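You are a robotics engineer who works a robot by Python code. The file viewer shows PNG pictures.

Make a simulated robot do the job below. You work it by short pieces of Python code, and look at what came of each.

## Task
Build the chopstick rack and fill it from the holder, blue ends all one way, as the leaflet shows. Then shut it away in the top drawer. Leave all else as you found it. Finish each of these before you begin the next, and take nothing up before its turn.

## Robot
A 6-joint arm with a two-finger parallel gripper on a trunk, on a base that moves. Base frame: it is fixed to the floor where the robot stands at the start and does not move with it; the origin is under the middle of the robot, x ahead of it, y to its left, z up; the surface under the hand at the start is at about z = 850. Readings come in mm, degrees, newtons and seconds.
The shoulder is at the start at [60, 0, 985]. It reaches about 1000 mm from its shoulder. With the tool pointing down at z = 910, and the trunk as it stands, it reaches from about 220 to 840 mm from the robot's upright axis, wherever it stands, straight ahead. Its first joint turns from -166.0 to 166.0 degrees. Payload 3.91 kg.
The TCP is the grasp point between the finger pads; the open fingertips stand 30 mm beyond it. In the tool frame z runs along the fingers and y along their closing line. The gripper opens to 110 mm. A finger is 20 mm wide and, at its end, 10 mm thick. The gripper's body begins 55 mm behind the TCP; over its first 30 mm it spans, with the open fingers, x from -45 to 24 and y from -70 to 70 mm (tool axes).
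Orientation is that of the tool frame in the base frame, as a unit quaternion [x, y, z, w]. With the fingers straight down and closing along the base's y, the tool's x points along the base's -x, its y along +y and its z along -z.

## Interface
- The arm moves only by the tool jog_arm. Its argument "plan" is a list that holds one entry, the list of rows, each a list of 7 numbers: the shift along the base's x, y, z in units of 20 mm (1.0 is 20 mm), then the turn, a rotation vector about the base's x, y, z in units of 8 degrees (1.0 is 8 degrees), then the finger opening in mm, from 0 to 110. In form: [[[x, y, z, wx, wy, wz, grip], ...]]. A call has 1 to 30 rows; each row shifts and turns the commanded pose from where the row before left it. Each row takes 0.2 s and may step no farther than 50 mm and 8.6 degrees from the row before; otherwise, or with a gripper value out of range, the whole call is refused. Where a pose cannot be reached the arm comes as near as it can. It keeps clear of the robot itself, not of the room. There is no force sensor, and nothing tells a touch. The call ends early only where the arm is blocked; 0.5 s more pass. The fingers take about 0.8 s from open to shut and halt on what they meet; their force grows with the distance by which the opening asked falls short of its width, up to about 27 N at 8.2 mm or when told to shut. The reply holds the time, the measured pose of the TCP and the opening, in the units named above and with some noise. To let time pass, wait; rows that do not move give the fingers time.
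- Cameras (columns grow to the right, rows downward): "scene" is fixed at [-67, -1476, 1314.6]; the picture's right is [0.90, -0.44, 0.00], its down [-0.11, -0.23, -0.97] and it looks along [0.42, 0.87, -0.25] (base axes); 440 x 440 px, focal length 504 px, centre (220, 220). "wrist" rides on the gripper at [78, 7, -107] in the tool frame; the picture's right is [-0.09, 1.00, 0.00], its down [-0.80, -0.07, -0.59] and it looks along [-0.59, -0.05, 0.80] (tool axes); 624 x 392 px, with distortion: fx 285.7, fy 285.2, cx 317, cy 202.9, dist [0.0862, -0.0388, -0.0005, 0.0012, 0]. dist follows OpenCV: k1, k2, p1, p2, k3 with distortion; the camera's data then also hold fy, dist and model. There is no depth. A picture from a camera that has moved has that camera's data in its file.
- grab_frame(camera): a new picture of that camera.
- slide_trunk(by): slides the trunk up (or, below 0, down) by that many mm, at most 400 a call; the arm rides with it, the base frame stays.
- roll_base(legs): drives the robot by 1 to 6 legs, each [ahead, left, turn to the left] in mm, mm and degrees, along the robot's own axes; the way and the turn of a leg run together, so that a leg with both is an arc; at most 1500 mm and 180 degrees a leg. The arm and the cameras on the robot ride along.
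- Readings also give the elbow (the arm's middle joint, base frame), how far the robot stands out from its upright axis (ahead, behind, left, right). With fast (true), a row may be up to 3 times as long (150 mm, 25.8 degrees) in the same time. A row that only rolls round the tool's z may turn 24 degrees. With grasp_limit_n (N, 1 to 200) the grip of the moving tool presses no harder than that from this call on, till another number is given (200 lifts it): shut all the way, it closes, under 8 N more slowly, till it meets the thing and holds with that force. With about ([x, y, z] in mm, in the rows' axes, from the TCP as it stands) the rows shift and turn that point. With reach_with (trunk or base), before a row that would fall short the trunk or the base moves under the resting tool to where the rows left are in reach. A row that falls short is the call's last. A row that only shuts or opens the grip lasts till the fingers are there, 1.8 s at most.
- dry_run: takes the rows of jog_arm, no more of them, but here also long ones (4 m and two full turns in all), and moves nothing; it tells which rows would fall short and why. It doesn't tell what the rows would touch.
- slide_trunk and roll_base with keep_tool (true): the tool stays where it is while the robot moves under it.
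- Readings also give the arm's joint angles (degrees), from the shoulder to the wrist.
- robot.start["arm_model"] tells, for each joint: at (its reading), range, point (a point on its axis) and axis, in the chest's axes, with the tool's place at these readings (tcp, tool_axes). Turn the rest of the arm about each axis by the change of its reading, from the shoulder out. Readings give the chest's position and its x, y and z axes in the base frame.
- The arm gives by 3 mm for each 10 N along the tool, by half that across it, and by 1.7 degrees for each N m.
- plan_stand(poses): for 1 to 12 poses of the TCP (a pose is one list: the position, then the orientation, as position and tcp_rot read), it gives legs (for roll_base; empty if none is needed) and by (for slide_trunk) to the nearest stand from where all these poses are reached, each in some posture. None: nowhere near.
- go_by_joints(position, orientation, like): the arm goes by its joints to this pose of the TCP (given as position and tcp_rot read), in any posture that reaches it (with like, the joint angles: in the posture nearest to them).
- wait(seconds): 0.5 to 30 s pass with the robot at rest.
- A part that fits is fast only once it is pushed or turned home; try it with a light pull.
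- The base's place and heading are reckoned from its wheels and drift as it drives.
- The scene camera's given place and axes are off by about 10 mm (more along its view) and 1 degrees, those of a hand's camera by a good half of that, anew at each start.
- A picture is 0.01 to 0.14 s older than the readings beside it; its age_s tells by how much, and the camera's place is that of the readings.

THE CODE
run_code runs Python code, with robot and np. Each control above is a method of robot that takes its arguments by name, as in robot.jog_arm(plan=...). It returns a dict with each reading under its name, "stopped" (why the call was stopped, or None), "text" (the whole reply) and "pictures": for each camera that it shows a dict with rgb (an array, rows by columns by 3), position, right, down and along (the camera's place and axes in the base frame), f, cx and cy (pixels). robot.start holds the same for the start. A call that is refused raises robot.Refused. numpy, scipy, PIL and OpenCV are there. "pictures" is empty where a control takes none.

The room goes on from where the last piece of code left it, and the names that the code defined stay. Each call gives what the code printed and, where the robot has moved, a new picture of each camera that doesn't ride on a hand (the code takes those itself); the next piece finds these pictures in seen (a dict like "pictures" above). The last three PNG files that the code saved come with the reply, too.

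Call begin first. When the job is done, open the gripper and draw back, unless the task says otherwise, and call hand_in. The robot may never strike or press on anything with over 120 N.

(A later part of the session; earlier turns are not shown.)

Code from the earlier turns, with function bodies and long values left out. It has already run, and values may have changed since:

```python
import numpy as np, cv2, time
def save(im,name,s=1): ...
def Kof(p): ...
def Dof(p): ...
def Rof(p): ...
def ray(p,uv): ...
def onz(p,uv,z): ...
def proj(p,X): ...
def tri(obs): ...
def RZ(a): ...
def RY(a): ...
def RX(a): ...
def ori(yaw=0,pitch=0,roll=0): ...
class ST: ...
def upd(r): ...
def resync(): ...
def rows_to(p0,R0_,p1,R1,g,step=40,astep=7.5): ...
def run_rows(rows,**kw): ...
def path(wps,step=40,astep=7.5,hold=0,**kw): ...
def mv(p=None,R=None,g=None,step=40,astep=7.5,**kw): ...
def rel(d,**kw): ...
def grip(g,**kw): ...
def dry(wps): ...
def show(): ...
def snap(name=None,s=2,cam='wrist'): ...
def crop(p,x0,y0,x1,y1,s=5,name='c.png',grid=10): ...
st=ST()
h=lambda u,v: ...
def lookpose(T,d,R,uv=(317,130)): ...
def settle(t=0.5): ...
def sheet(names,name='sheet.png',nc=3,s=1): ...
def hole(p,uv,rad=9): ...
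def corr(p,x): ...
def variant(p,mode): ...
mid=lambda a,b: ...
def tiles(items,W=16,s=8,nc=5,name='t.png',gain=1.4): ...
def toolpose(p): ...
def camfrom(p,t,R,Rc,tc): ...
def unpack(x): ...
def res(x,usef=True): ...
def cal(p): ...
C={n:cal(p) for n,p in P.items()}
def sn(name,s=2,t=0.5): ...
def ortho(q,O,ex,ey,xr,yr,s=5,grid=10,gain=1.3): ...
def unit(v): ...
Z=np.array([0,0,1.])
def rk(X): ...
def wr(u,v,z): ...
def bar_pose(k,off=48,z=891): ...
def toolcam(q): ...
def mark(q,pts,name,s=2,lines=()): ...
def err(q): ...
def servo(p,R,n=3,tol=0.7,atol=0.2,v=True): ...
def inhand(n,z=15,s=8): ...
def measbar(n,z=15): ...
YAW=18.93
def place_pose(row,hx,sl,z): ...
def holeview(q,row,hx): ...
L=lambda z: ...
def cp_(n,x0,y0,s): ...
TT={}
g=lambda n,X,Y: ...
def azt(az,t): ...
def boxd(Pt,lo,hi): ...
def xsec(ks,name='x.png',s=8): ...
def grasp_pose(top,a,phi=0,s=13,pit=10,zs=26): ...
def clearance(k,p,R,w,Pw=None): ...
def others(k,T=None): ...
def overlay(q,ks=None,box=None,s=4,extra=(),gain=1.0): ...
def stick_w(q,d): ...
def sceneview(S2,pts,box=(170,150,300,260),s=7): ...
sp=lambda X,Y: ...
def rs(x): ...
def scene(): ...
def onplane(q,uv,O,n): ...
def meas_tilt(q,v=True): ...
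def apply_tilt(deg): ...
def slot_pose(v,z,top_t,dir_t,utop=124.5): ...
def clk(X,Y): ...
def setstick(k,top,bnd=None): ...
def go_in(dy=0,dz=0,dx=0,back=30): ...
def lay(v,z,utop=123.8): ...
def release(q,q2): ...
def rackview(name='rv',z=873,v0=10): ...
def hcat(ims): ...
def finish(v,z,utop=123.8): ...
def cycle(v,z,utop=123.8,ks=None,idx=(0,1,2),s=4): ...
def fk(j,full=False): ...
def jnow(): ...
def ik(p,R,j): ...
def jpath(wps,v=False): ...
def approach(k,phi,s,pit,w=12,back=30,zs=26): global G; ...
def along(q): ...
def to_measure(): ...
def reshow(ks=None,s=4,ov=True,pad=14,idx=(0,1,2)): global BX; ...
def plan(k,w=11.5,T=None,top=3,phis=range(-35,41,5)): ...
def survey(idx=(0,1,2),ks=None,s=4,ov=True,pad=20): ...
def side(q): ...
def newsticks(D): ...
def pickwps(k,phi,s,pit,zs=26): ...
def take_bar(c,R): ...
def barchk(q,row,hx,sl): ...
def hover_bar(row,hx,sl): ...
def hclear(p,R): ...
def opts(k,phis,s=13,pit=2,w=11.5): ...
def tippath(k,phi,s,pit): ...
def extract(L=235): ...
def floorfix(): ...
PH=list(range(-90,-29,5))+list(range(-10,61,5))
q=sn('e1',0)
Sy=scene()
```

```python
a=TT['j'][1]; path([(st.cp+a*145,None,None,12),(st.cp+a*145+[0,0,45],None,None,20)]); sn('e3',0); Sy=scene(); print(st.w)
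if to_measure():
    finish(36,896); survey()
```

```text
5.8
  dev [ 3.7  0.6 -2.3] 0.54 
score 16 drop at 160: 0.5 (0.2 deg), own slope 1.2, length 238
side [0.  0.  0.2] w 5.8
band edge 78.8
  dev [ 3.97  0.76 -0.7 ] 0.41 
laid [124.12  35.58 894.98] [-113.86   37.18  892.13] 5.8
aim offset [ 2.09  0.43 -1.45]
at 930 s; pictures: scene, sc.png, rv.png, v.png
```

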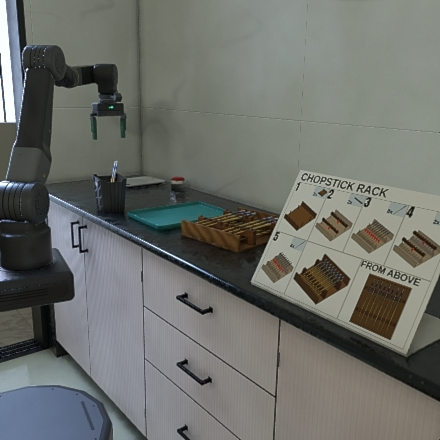

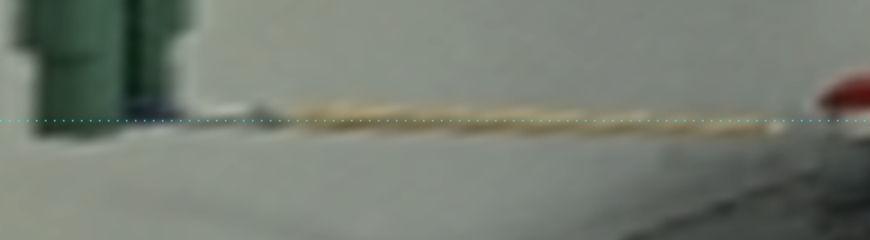

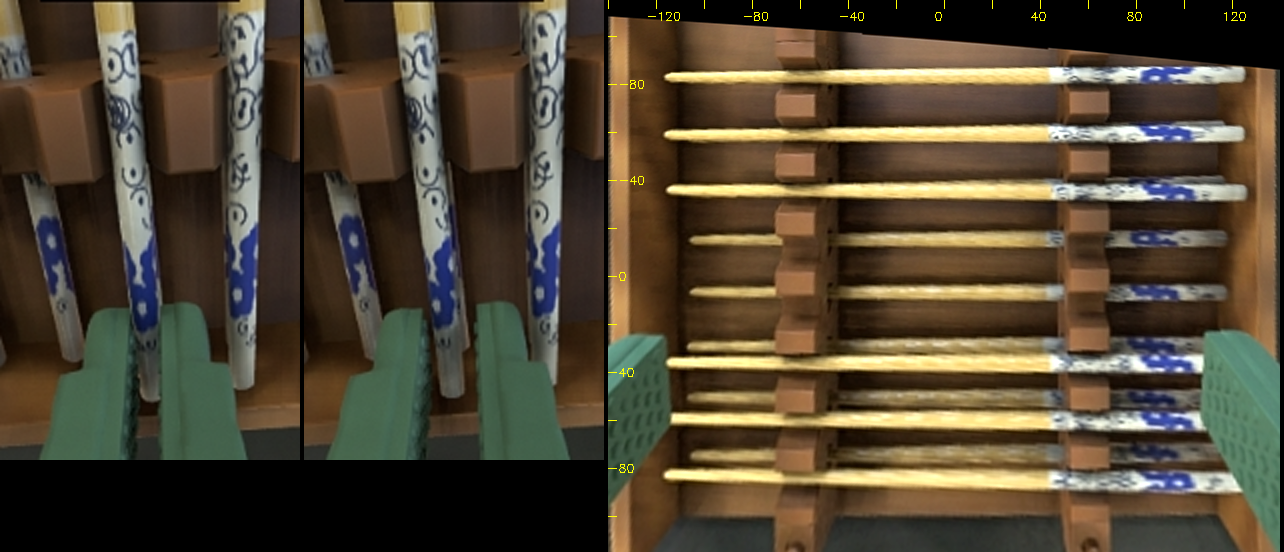

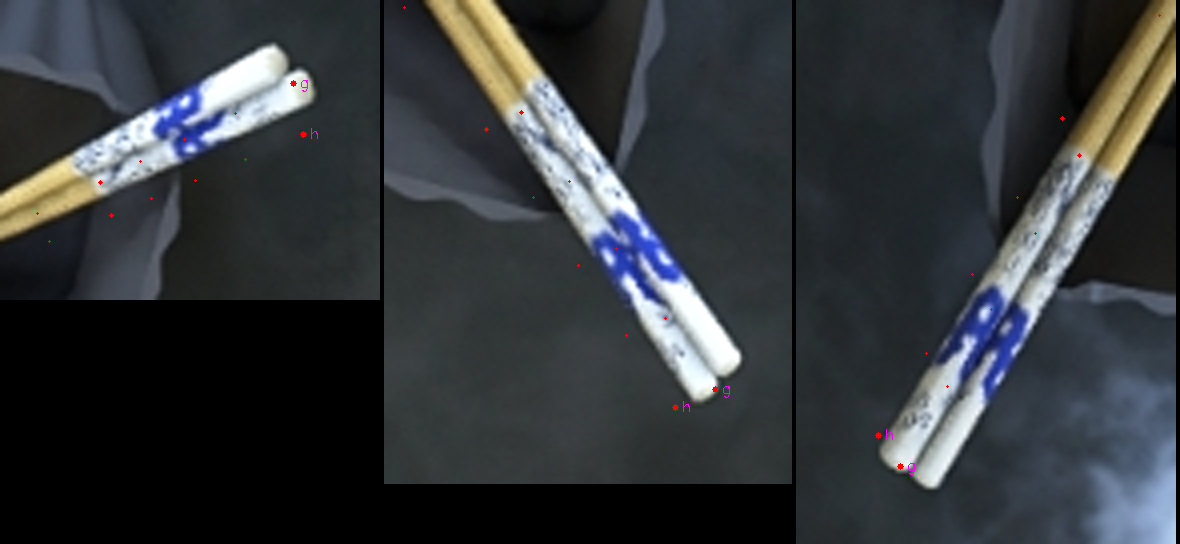

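```python
setstick('g',[(275,58),(728,363),(928,478)],[(78,165),(538,86),(1105,174)])
setstick('h',[(302,83),(704,389),(895,460)],[(99,184),(517,107),(1080,152)])
floorfix()
save(xsec(list(TT),s=7)[260:380,160:480],'x.png')
for k in TT: print(k,plan(k,phis=PH,top=3,w=11))
opts('g',(-60,-70,-80,-90),pit=2)
```

```text
g [ 457.16  465.84 1016.82] err 1.1 L 79.5 err 0.1 az 61 tilt 48.4 bottom [371.89 309.59 858.84]
h [ 463.95  462.8  1017.25] err 1.3 L 80.5 err 0.6 az 61 tilt 48.4 bottom [377.41 307.21 859.3 ]
g [(-0.2, -80.0, 13.0, 0.0), (-0.1, -85.0, 13.0, 0.0), (-0.3, -75.0, 13.0, 0.0)]
h [(-1.2, 60.0, 13.0, 0.0), (-1.5, 55.0, 13.0, 0.0), (-1.1, 60.0, 9.0, 0.0)]
g -60 -1.3 holder 19 err 0.0 min|j5| 58 j4 -85..6 j6 -43..89 maxstep 12
g -70 -0.8 holder 16 err 0.0 min|j5| 62 j4 -84..6 j6 -43..90 maxstep 13
g -80 -0.5 holder 16 err 0.0 min|j5| 64 j4 -84..6 j6 -43..90 maxstep 15
g -90 -0.4 holder 18 err 31.4 min|j5| 66 j4 -93..6 j6 -43..90 maxstep 22
at 930 s; pictures: x.png
```

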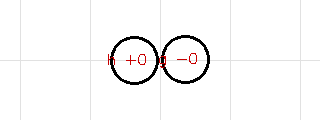

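```python
print(dry(pickwps('g',-72,13,2))); q=approach('g',-72,13,2,w=11.5,zs=26.7); go_in(dy=-0.4)
```

```text
every row is in reach
err 0.0 min|j5| 62 j4 -84..6 j6 -43..90 maxstep 14
stick in tool [-12.59  -0.57  57.29] [ 1.   -0.01 -0.03] 11.7
w 5.3 top [-12.03  -0.88  27.52] dir [0.999, -0.004, -0.034]
at 942 s; pictures: scene, g.png
```

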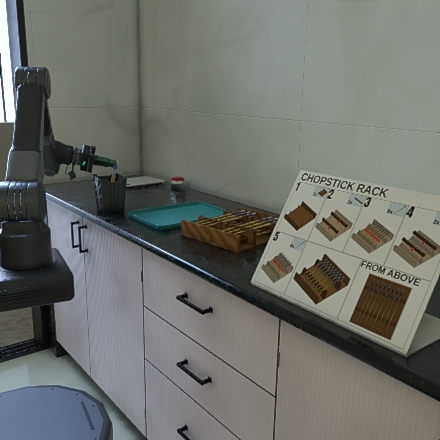

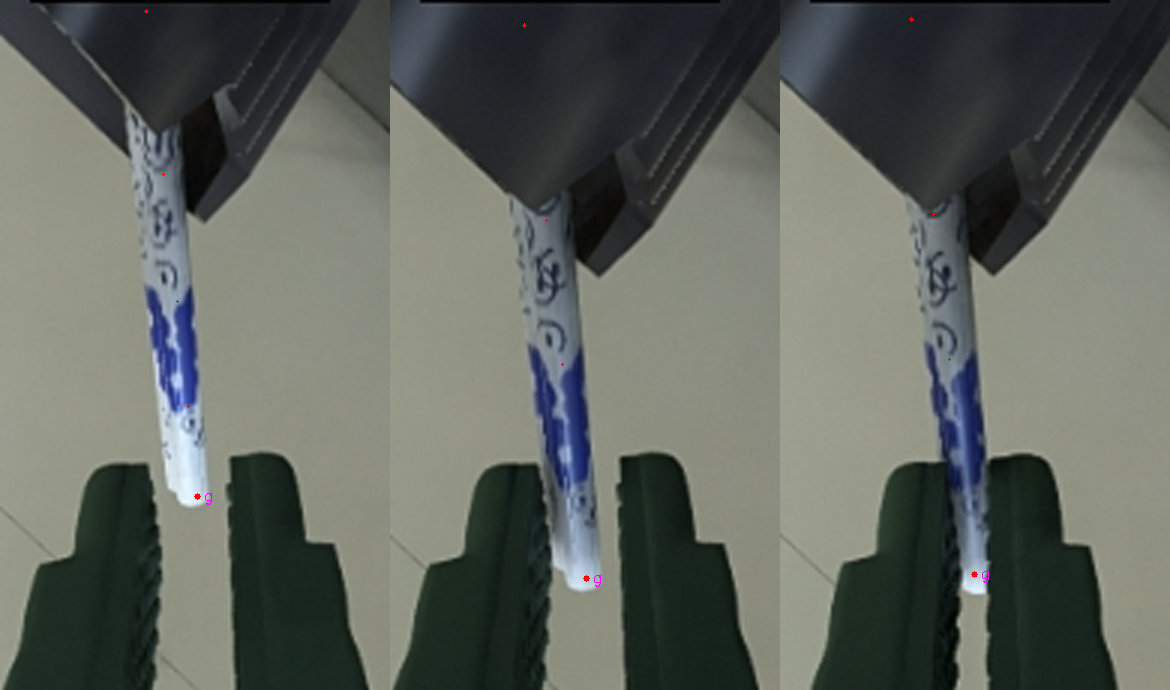

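```python
if extract() and to_measure():
    G['dir_t'][1]-=0.006; finish(12.0,896,min(124.8,115.2-G['top_t'][0])); survey()
```

```text
out w 5.3
score 17 drop at 160: 0.2 (0.1 deg), own slope 1.2, length 237
side [0.  0.4 0.4] w 5.3
band edge 78.6
laid [124.83  12.56 895.94] [-113.16   11.68  894.41] 5.3
at 983 s; pictures: scene, sc.png, rv.png, v.png
```

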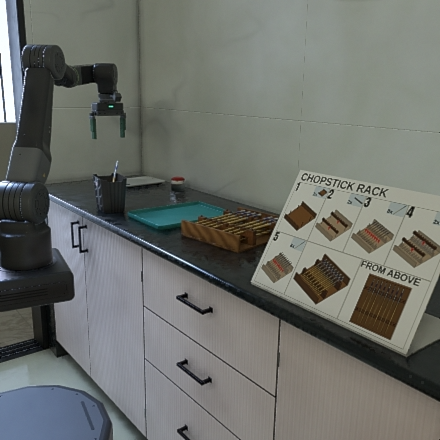

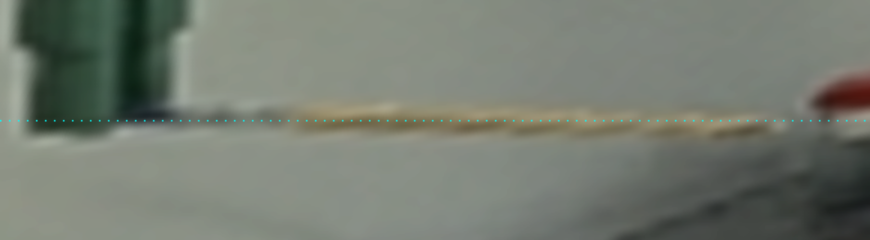

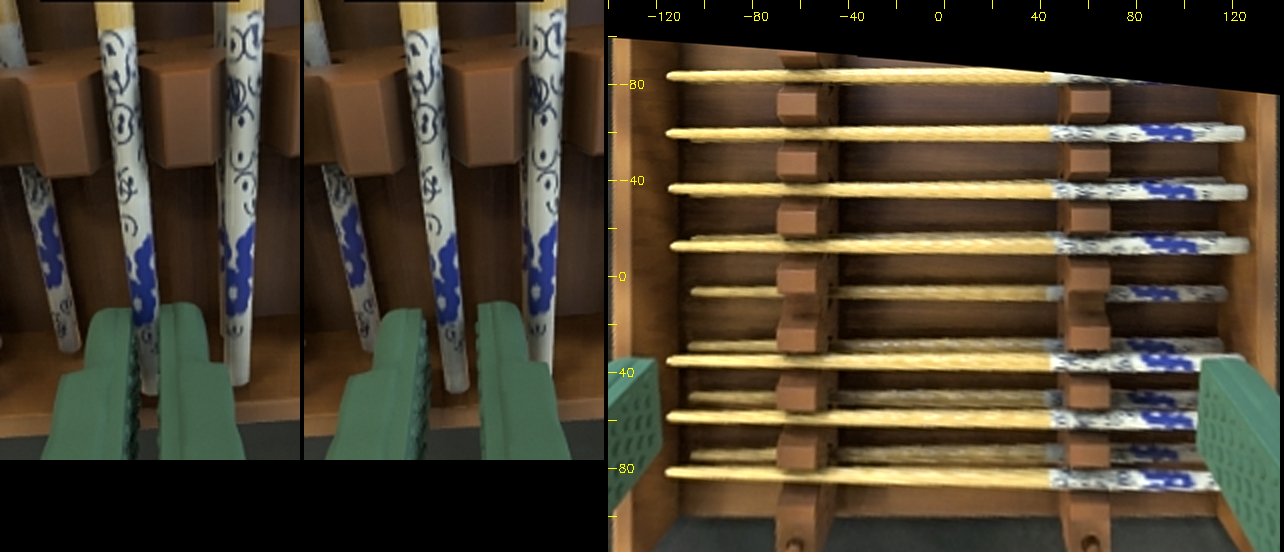

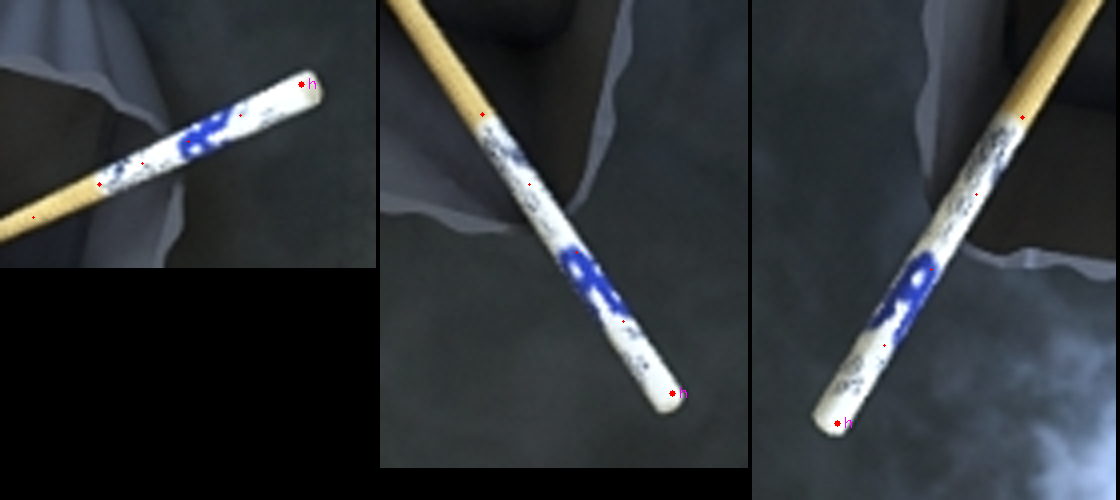

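```python
setstick('h',[(310,86),(669,400),(831,425)],[(102,184),(486,121),(1015,118)]); floorfix()
print(dry(pickwps('h',15,13,4))); q=approach('h',15,13,4,w=14,zs=25); go_in()
```

```text
h [ 465.36  462.91 1017.96] err 0.5 L 81.0 err 0.5 az 60 tilt 47.7 bottom [378.21 309.95 857.79]
every row is in reach
err 0.0 min|j5| 38 j4 4..49 j6 -54..-18 maxstep 10
stick in tool [-13.74   0.42  56.21] [ 1.    0.   -0.07] 14.5
w 5.9 top [-12.29  -1.19  25.85] dir [0.997, 0.001, -0.074]
at 993 s; pictures: scene, g.png
```

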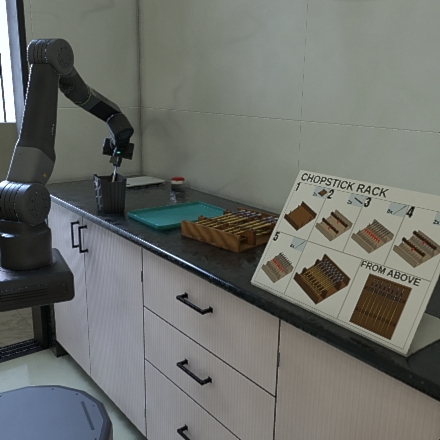

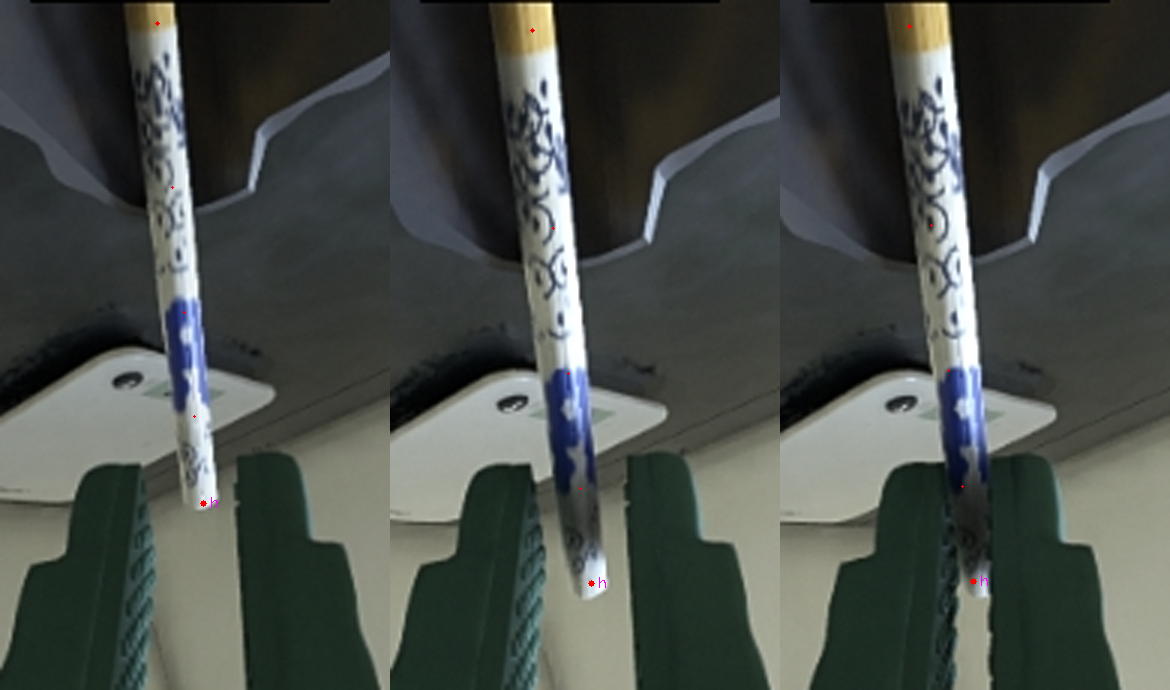

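```python
if extract() and to_measure():
    G['dir_t'][1]+=0.006; finish(-12.0,896,min(124.8,115.2-G['top_t'][0]))
    v=(wr(-20,0,890),270,ori(YAW,0),(317,110)); mv(lookpose(*v),v[2],g=110); q=sn('full',2)
    mv((540,220,1150),ori(-20,0)); mv((400.9,415.3,1152.5),ori(-80,0)); q=sn('hold',0)
    save(np.hstack([ortho(x,(410,360,970),(1,0,0),(0,-1,0),(-90,90),(-100,100),2.5,gain=1.5) for x in (C['s4'],q)]),'o.png')
```

```text
out w 5.9
score 18 drop at 160: 1.2 (0.4 deg), own slope 0.8, length 238
side [0.2 0.2 0. ] w 5.9
band edge 78.6
laid [126.31 -11.14 895.11] [-111.67  -10.78  891.8 ] 5.9
at 1028 s; pictures: scene, rv.png, full.png, o.png
```

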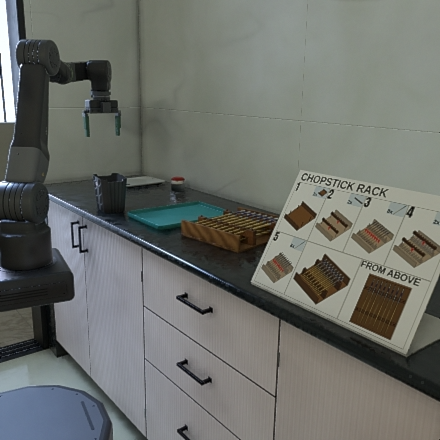

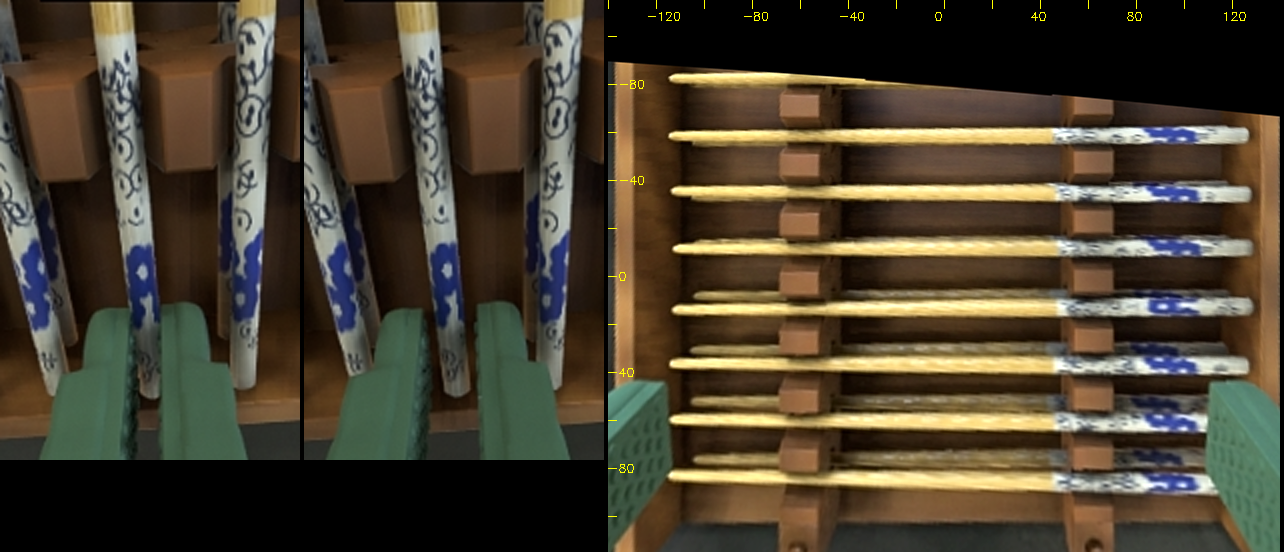

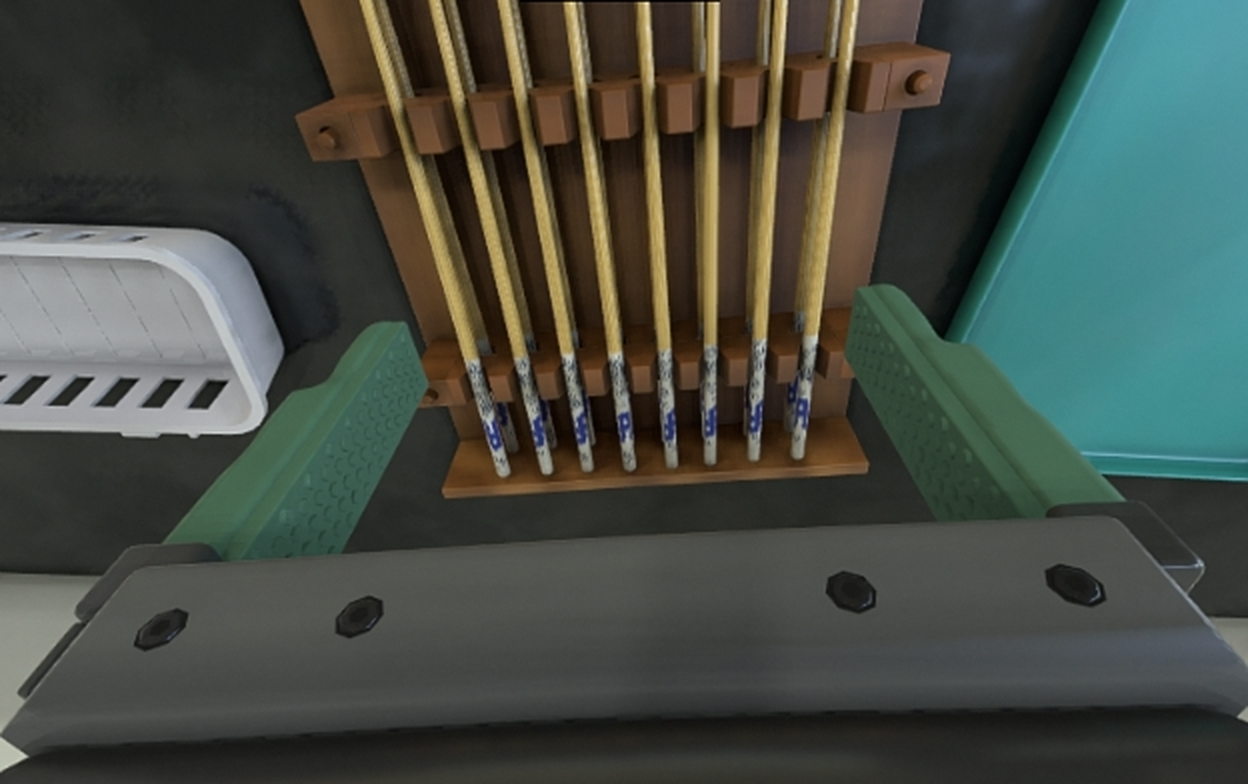

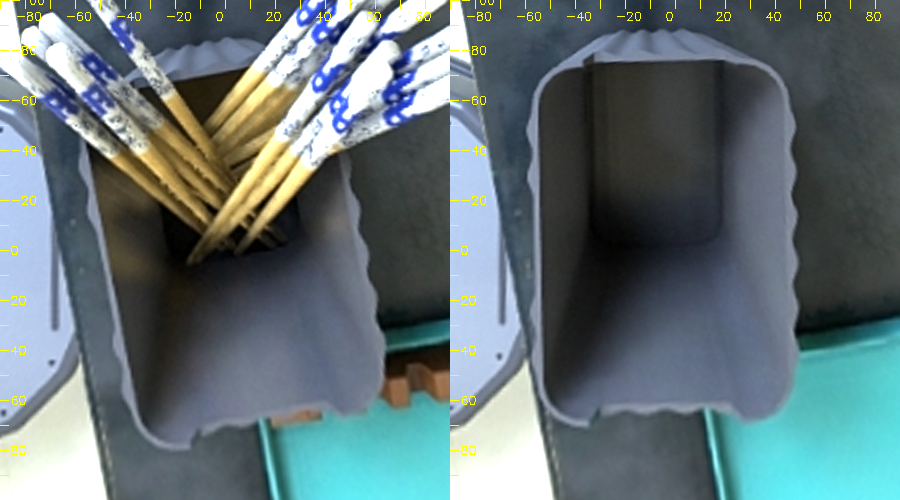

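```python
W=[((480,100,1120),ori(0,0)),((330,-330,1020),ori(10,0)),((290,-330,930),ori(10,20))]
print(jpath(W),dry(W)); path(W[:2],step=35); q=sn('dr0',0); mv(*W[2],step=25); q=sn('dr1',0)
save(np.vstack([C['dr0']['rgb'][:280],C['dr1']['rgb'][:280]]),'g.png',2); show()
```

```text
err 0.0 min|j5| 48 j4 0..25 j6 -82..128 maxstep 13 every row is in reach
p [ 290.6 -328.8  929.4] cmd [ 290. -330.  930.] w 110.0 j [55.9, 23.9, 0.0, 102.5, 25.4, 47.8, -82.2] t 1036.1
at 1036 s; pictures: scene, g.png
```

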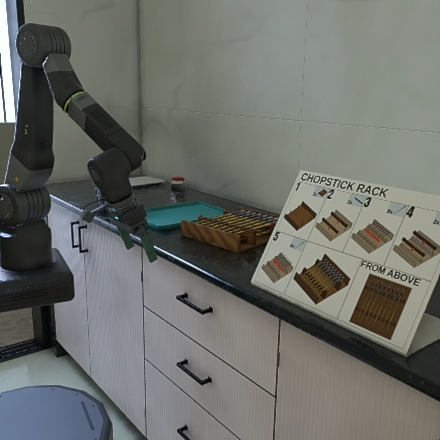

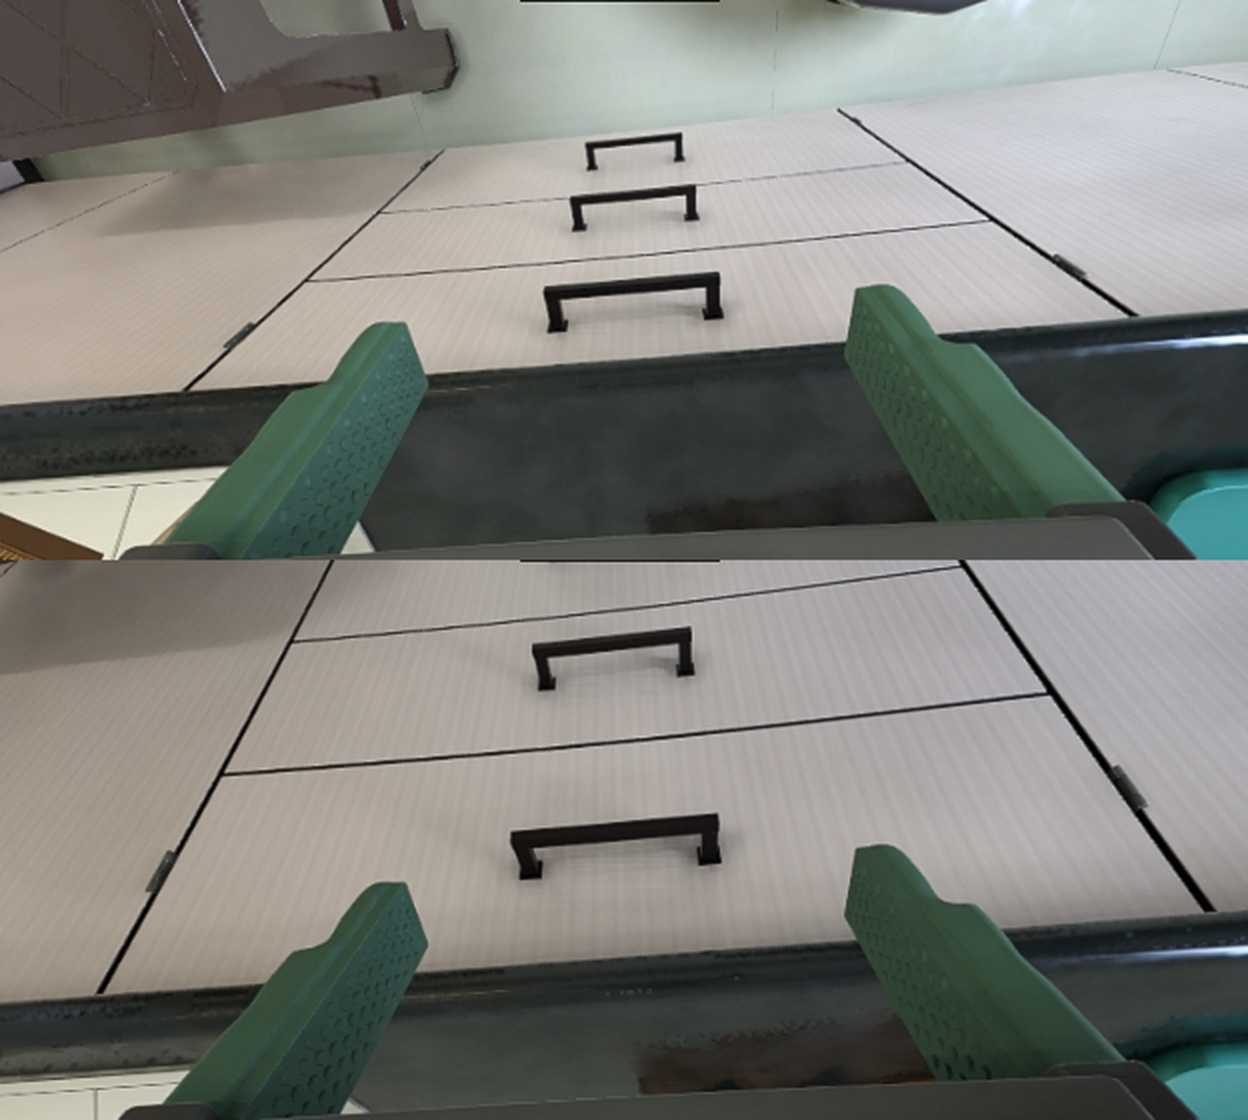

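```python
mv((260,-200,900),ori(-15,15),step=25); sn('dr2',0)
mv((250,-450,1000),ori(-50,-5),step=25); sn('dr3',0)
save(np.vstack([C['dr2']['rgb'][:280],C['dr3']['rgb'][:280]]),'g.png',2); show()
a,b=C['dr0'],C['dr1']; h2=lambda X,Y:h(X,Y-560)
for n,o in dict(hR=[(a,h(545,288)),(b,h2(511,833))],hL=[(a,h(720,272)),(b,h2(718,815))],footR=[(a,h(557,331)),(b,h2(531,879))],footL=[(a,h(713,318)),(b,h2(709,864))],cR=[(a,h(307,281)),(b,h2(222,775))],cL=[(a,h(991,220)),(b,h2(1052,693))]).items(): print(n,*tri(o))
```

```text
p [ 249.9 -449.   999.2] cmd [ 250. -450. 1000.] w 110.0 j [59.1, 31.0, 0.0, 79.9, -0.6, 73.5, -9.1] t 1041.4
hR [ 443.21 -382.88  732.55] [array([-0.2, -0. ]), array([0.2, 0. ])]
hL [ 418.07 -258.58  734.18] [array([-0.2,  0. ]), array([ 0.3, -0. ])]
footR [ 471.5  -372.07  744.02] [array([0.2, 0. ]), array([-0.2, -0. ])]
footL [ 449.36 -258.61  744.3 ] [array([-0.,  0.]), array([ 0., -0.])]
cR [ 518.35 -617.84  612.7 ] [array([-0., -0.]), array([0., 0.])]
cL [402.68 -10.13 611.83] [array([ 0.5, -0.2]), array([-0.7,  0.2])]
at 1041 s; pictures: scene, g.png
```

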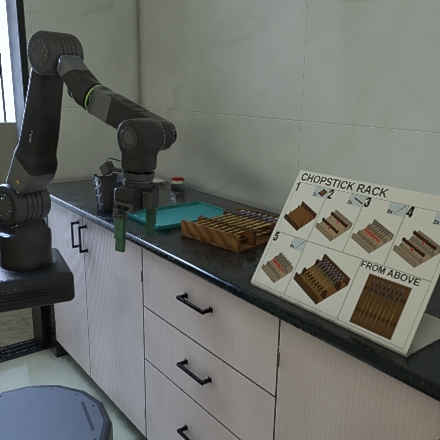

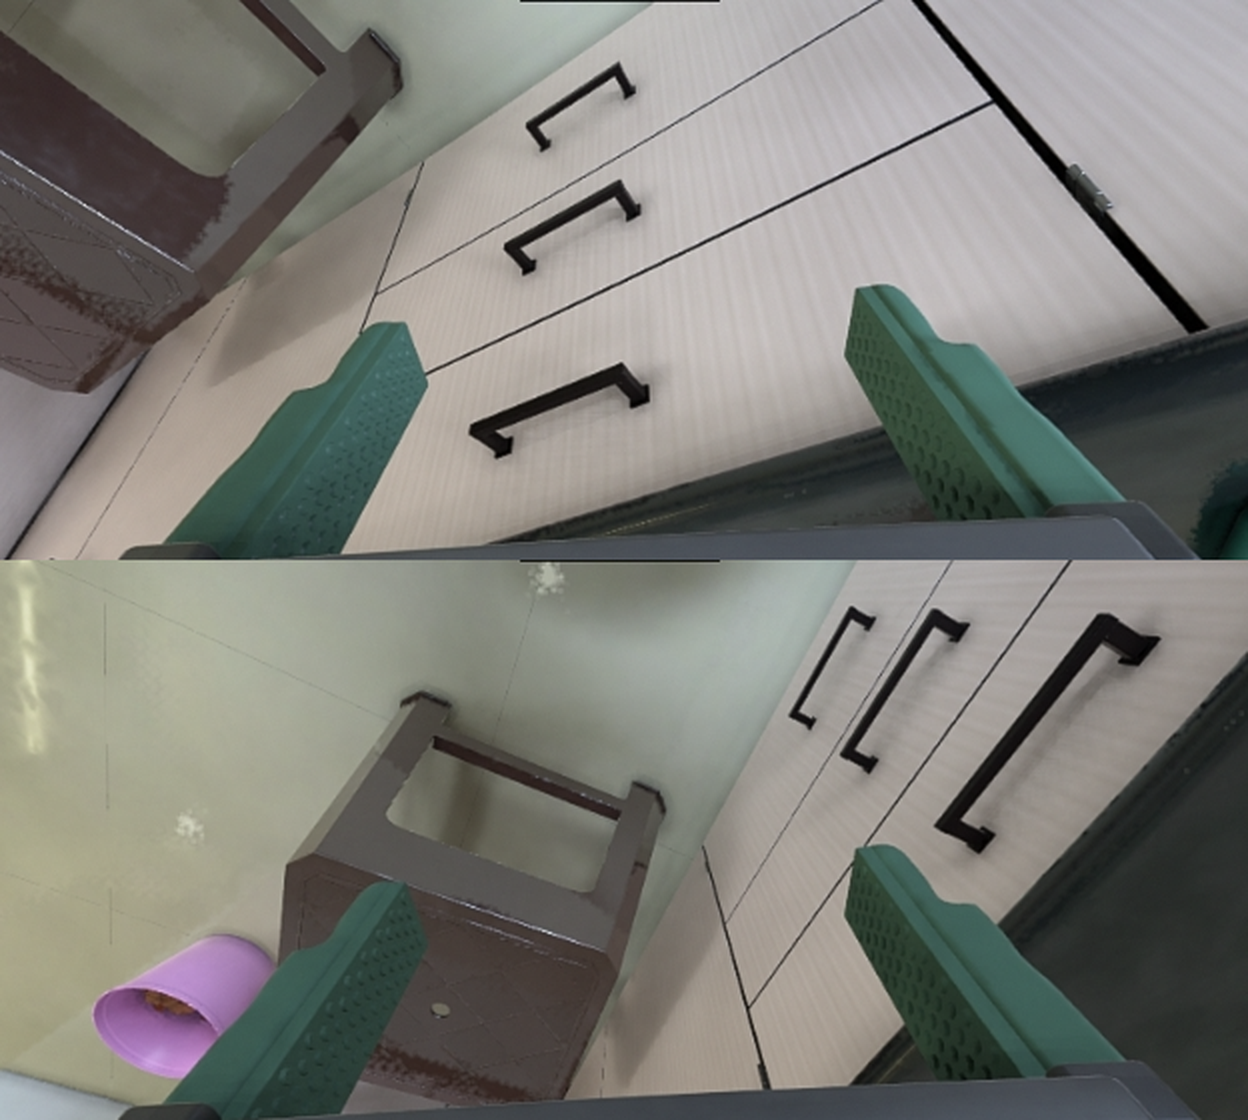

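```python
c_,d_=C['dr2'],C['dr3']
print('seat',*tri([(a,h(224,90)),(c_,h(197,272)),(d_,h2(610,958))]))
print('foot',*tri([(a,h(457,62)),(c_,h(400,65)),(d_,h2(662,797))]))
print('cR',*tri([(a,h(307,281)),(b,h2(222,775)),(d_,h2(748,1007))]))
print('cL',*tri([(a,h(991,220)),(b,h2(1052,693)),(c_,h(995,101))]))
ang=np.arctan2(115.7,607.7); nn=np.array([np.cos(ang),np.sin(ang),0]); tt=np.cross(Z,nn); CY=np.degrees(ang); print(CY)
cab=lambda X:np.array([X@nn,X@tt,X[2]])
for n,o in dict(hR=[(a,h(545,288)),(b,h2(511,833)),(c_,h(469,428)),(d_,h2(936,826))],hL=[(a,h(720,272)),(b,h2(718,815)),(c_,h(622,362)),(d_,h2(1100,614))]).items(): X,e=tri(o); print(n,X,cab(X),e)
O=nn*360+tt*-394.5
save(np.vstack([ortho(x,O+Z*738,tt,nn,(-90,90),(-25,60),4) for x in (a,b,d_)]),'o.png')
# counter edge
print([cab(onz(x,uv,845)) for x,uv in ((a,h(640,358)),(b,h2(640,955)),(c_,h(700,483)),(d_,h2(1100,820)))])
```

```text
seat [ 399.13 -723.07  475.63] [array([0.6, 2.9]), array([0.7, 1.3]), array([-2.3, -1.9])]
foot [ 419.51 -613.88   12.81] [array([0.5, 3.5]), array([-0.6,  0.6]), array([-1.9, -2. ])]
cR [ 517.9  -617.55  613.05] [array([ 0. , -0.1]), array([-0. , -0.1]), array([0.1, 0.1])]
cL [403.05  -9.41 610.92] [array([ 0.6, -0.1]), array([-0.6,  0.1]), array([-0.1,  0.1])]
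10.779532064899435
hR [ 442.74 -382.82  733.5 ] [ 363.32 -458.87  733.5 ] [array([-0.2, -0. ]), array([0.1, 0.3]), array([0.2, 0. ]), array([-0.3, -0.2])]
hL [ 420.37 -257.97  730.18] [ 364.7  -332.04  730.18] [array([-0.4,  0.4]), array([-0. , -0.8]), array([0.3, 0.8]), array([-0.1, -0.8])]
[array([ 359.54, -389.29,  845.  ]), array([ 342.25, -381.52,  845.  ]), array([ 342.46, -278.92,  845.  ]), array([ 358.02, -418.44,  845.  ])]
at 1041 s; pictures: o.png
```

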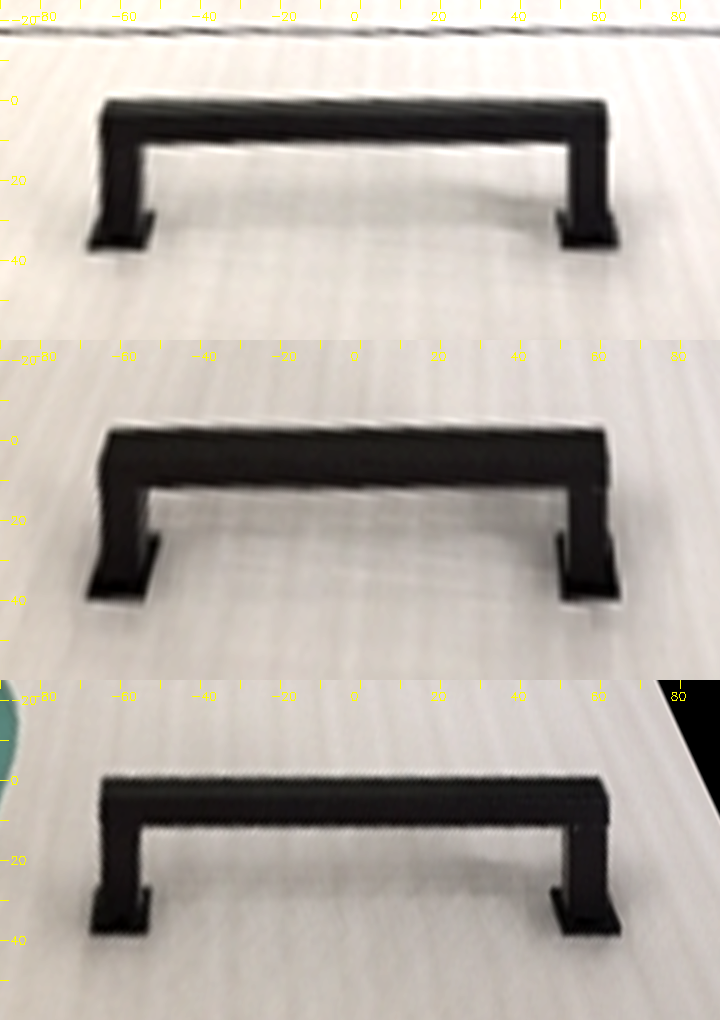

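```python
W=[((400,-200,1100),ori(-20,0)),((380,150,1150),ori(30,0)),((100,450,1150),ori(90,0)),((-150,400,1150),ori(150,-10))]
print(jpath(W),dry(W)); path(W[:3],step=40); sn('fl0',0); mv(*W[3]); sn('fl1',0)
save(np.vstack([C['fl0']['rgb'][:280],C['fl1']['rgb'][:280]]),'g.png',1.6); show()
```

```text
err 0.0 min|j5| 74 j4 -4..0 j6 -23..10 maxstep 7 every row is in reach
  dev [ 1.5  3.7 -1. ] 0.6 
p [-152.4  399.6 1148.4] cmd [-150.  400. 1150.] w 110.0 j [-127.7, 22.2, 0.0, 68.7, -3.8, 98.1, -22.4] t 1051.4
at 1051 s; pictures: scene, g.png
```

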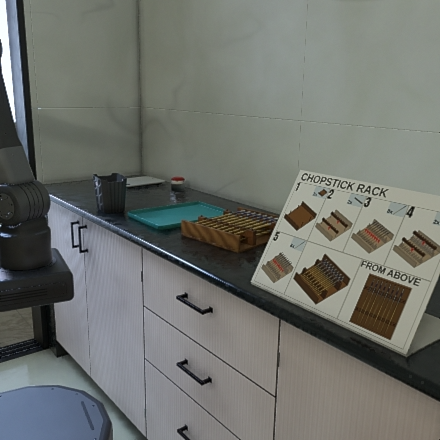

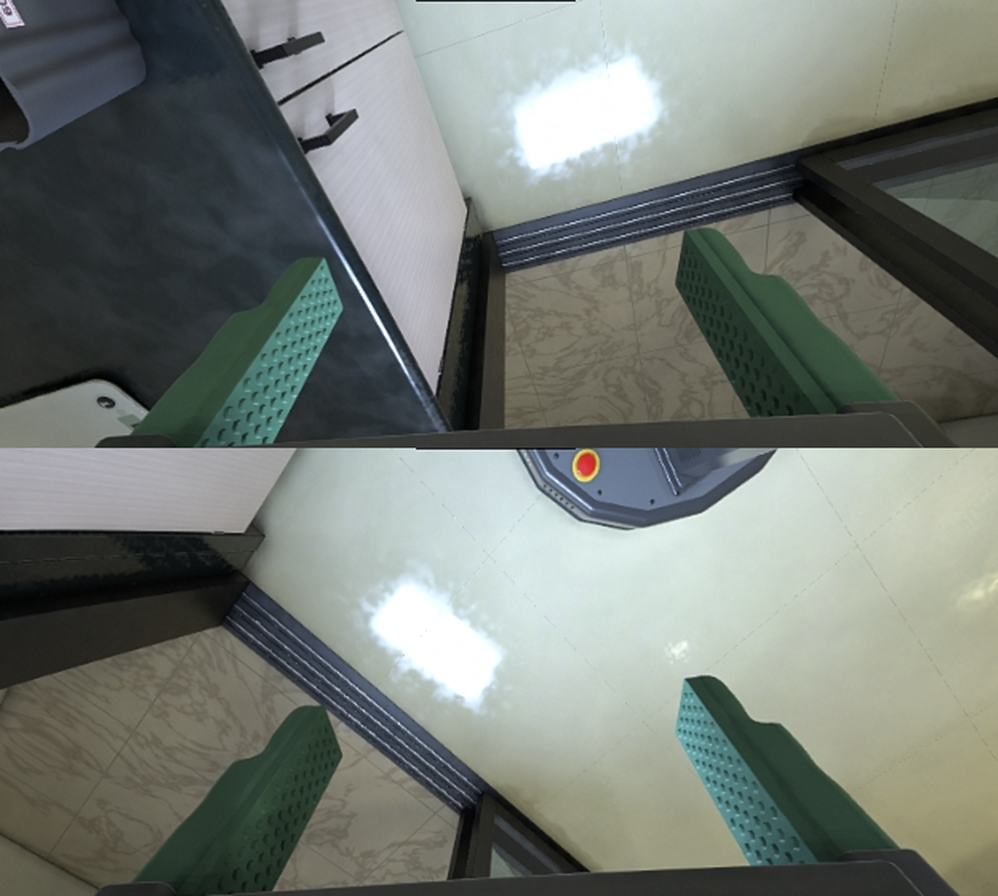

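```python
path([((150,400,1150),ori(70,0)),((400,50,1120),ori(10,0))],step=40)
r=upd(robot.roll_base(legs=[[-100,175,0]])); settle(); print(r['text']); resync(); st.cR=ori(10,0)
q=sn('_',0); print(err(q))
def cw(n,t,z): return nn*n+tt*t+Z*z
for sg in (1,-1):
    Rh=np.c_[sg*tt,sg*Z,nn]
    W=[(cw(230,-300,950),ori(CY,30)),(cw(230,-395,820),Rh),(cw(250,-395,734),Rh),(cw(346,-395,734),Rh),(cw(150,-395,734),Rh),(cw(-80,-395,734),Rh)]
    print(sg,jpath(W,True),dry(W))
```

```text
time: 1058.2
position: [300.0, 225.1, 1121.7]
tcp_rot: [-0.087, 0.996, -0.001, 0.003]
grip_width: 110.0
joint angles: [-19.2, 4.9, 0.0, 91.9, -0.1, 83.0, 9.0]
elbow: [-53.5, 169.8, 1417.5]
trunk travel left (down, up): [-400.0, 140.0]
robot x, y, heading: [-100.1, 176.7, -0.4]
stands out: [449.0, 280.0, 280.0, 280.0]
chest position: [-102.5, 176.6, 985.0]
chest axes: [[1.0, -0.0045, -0.0002], [0.0045, 1.0, -0.0002], [0.0002, 0.0002, 1.0]]
(array([-0.09, -0.86, -0.74]), array([-0.08, -0.31, -0.05]))
   [ 57.  36.  80.  34.  57. -85.] 0.0
   [ 76.  74.  60.  92.  88. -44.] 0.0
   [ 74.  84.  54.  94.  87. -48.] 0.0
   [ 65.  85.  50. 100.  80. -46.] 0.0
   [ 83.  84.  54.  87.  93. -48.] 0.0
   [103.  88.  40.  74. 108. -41.] 0.0
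1 err 0.0 min|j5| 54 j4 -0..100 j6 -85..3 maxstep 9 every row is in reach
   [ 57.  36.  80.  34.  57. -85.] 0.0
   [  76.   74.   60.   92.   88. -172.] 181.7
   [  74.   84.   54.   94.   87. -172.] 195.1
   [  65.   85.   50.  100.   80. -172.] 189.0
   [  83.   84.   54.   87.   93. -172.] 195.4
   [ 103.   88.   40.   74.  108. -172.] 171.8
-1 err 196.0 min|j5| 47 j4 -0..100 j6 -172..3 maxstep 13 would fall short: row 6, 7, 8, 9, 10, 11, 12 (row 6: joint 6 at its end (1 is at the shoulder); short by 40.0 mm and 27.0 degrees; another posture of the arm reaches the last pose; with reach_with the robot looks for a place from which the rows are in reach)
at 1059 s; pictures: scene
```

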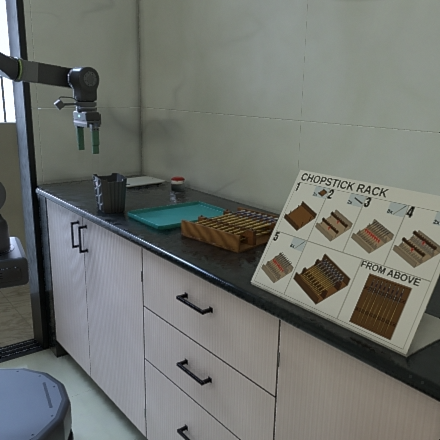

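```python
Rh=np.c_[tt,Z,nn]
path([(cw(230,-300,950),ori(CY,30),50),(cw(230,-395,820),Rh)],step=30,astep=6); q0=sn('hd0',0)
mv(cw(290,-395,734),step=20); q=sn('hd1',0); print(err(q))
box=[(cw(363,t,z),cw(363,t2,z2)) for t,z,t2,z2 in ((-459,729,-332,729),(-459,739,-332,739),(-459,729,-459,739),(-332,729,-332,739))]
mark(q0,[],'g0.png',1.6,lines=box); mark(q,[],'g.png',1.6,lines=box)
```

```text
(array([-1.84, -1.83, -1.52]), array([-0.02,  0.01, -0.46]))
at 1071 s; pictures: scene, g0.png, g.png
```

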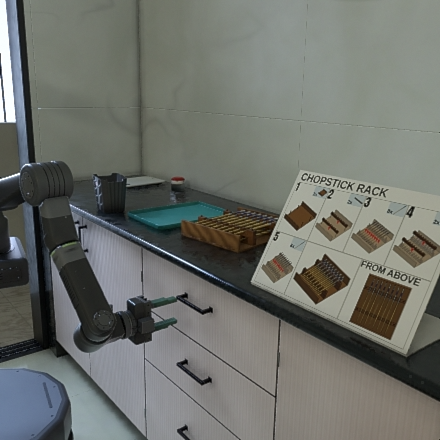

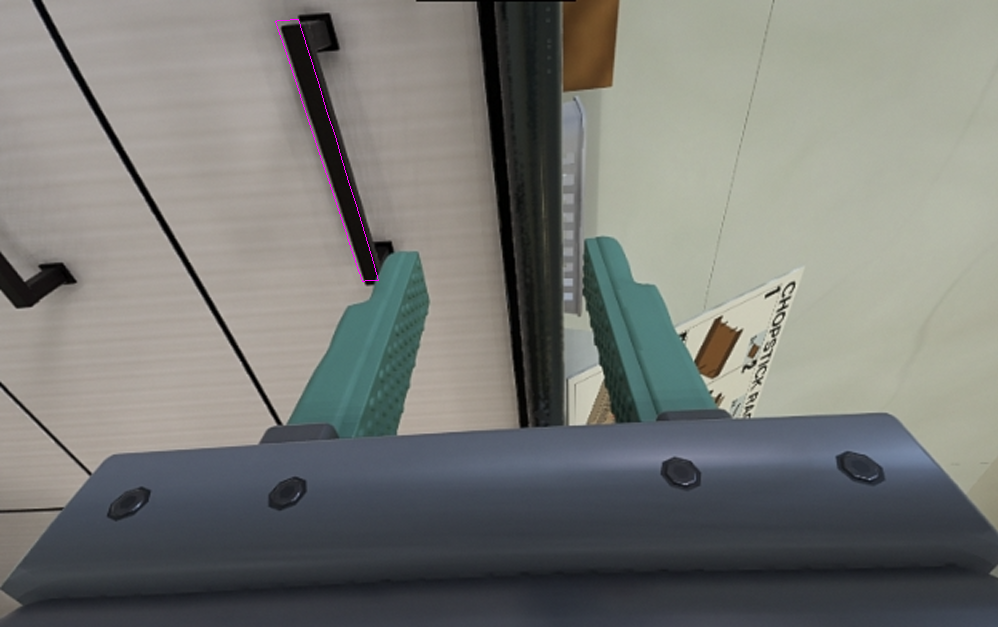

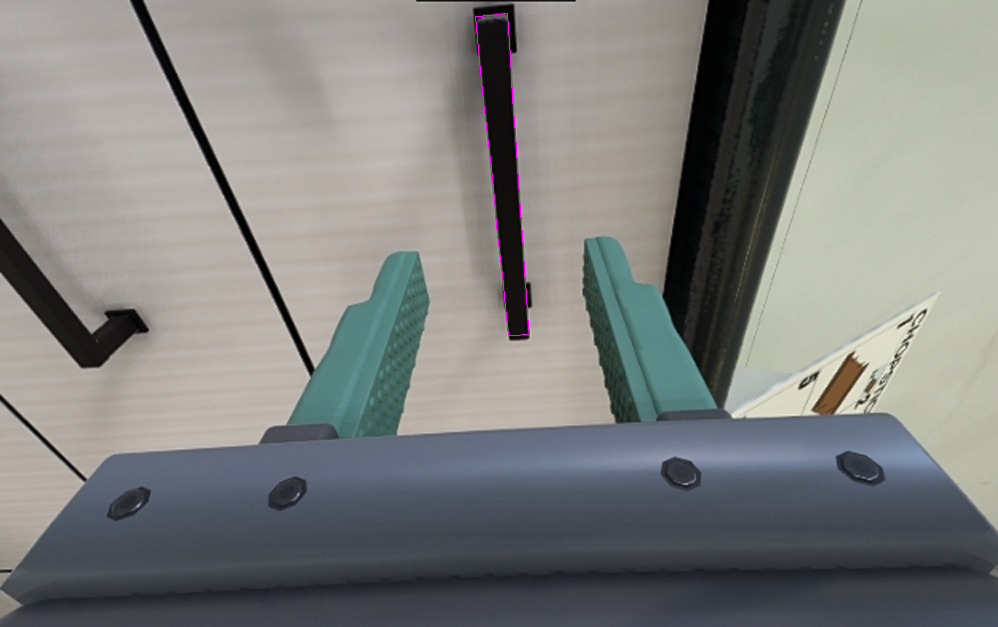

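```python
settle(); show(); print(cab(st.p))
if np.linalg.norm(st.p-cw(290,-395,734))<8:
    mv(cw(325,-396,735),step=12); mv(cw(352,-396,735),step=6); q=sn('hd2',0); print(cab(q['T']))
    print('w',grip(0)); q=sn('hd3',0); print(cab(q['T']),err(q))
    rel(-nn*20,step=4); q1=sn('hd4',0); print(cab(q1['T']),err(q1),st.w)
    if np.linalg.norm(err(q1)[0])<10:
        rel(-nn*40,step=6); q1=sn('hd4',0); print(cab(q1['T']),err(q1),st.w)
    save(np.vstack([q['rgb'][:270],q1['rgb'][:270]]),'g.png',1.5)
```

```text
p [ 357.6 -334.7  732.8] cmd [ 358.76 -333.79  734.  ] w 50.2 j [70.6, 84.2, 0.0, 53.4, 96.5, 84.1, -48.1] t 1071.1
[ 288.69 -395.68  732.8 ]
[ 348.87 -397.39  733.31]
w 9.9
[ 349.32 -396.92  734.86] (array([-2.46, -1.4 , -0.14]), array([-0.  , -0.03, -0.42]))
[ 332.75 -397.4   734.76] (array([ 1.  , -1.24, -0.24]), array([ 0.04, -0.05, -0.4 ])) 9.9
[ 290.03 -397.06  735.05] (array([-1.74, -1.41,  0.05]), array([ 0.01,  0.02, -0.45])) 9.9
at 1080 s; pictures: scene, g.png
```

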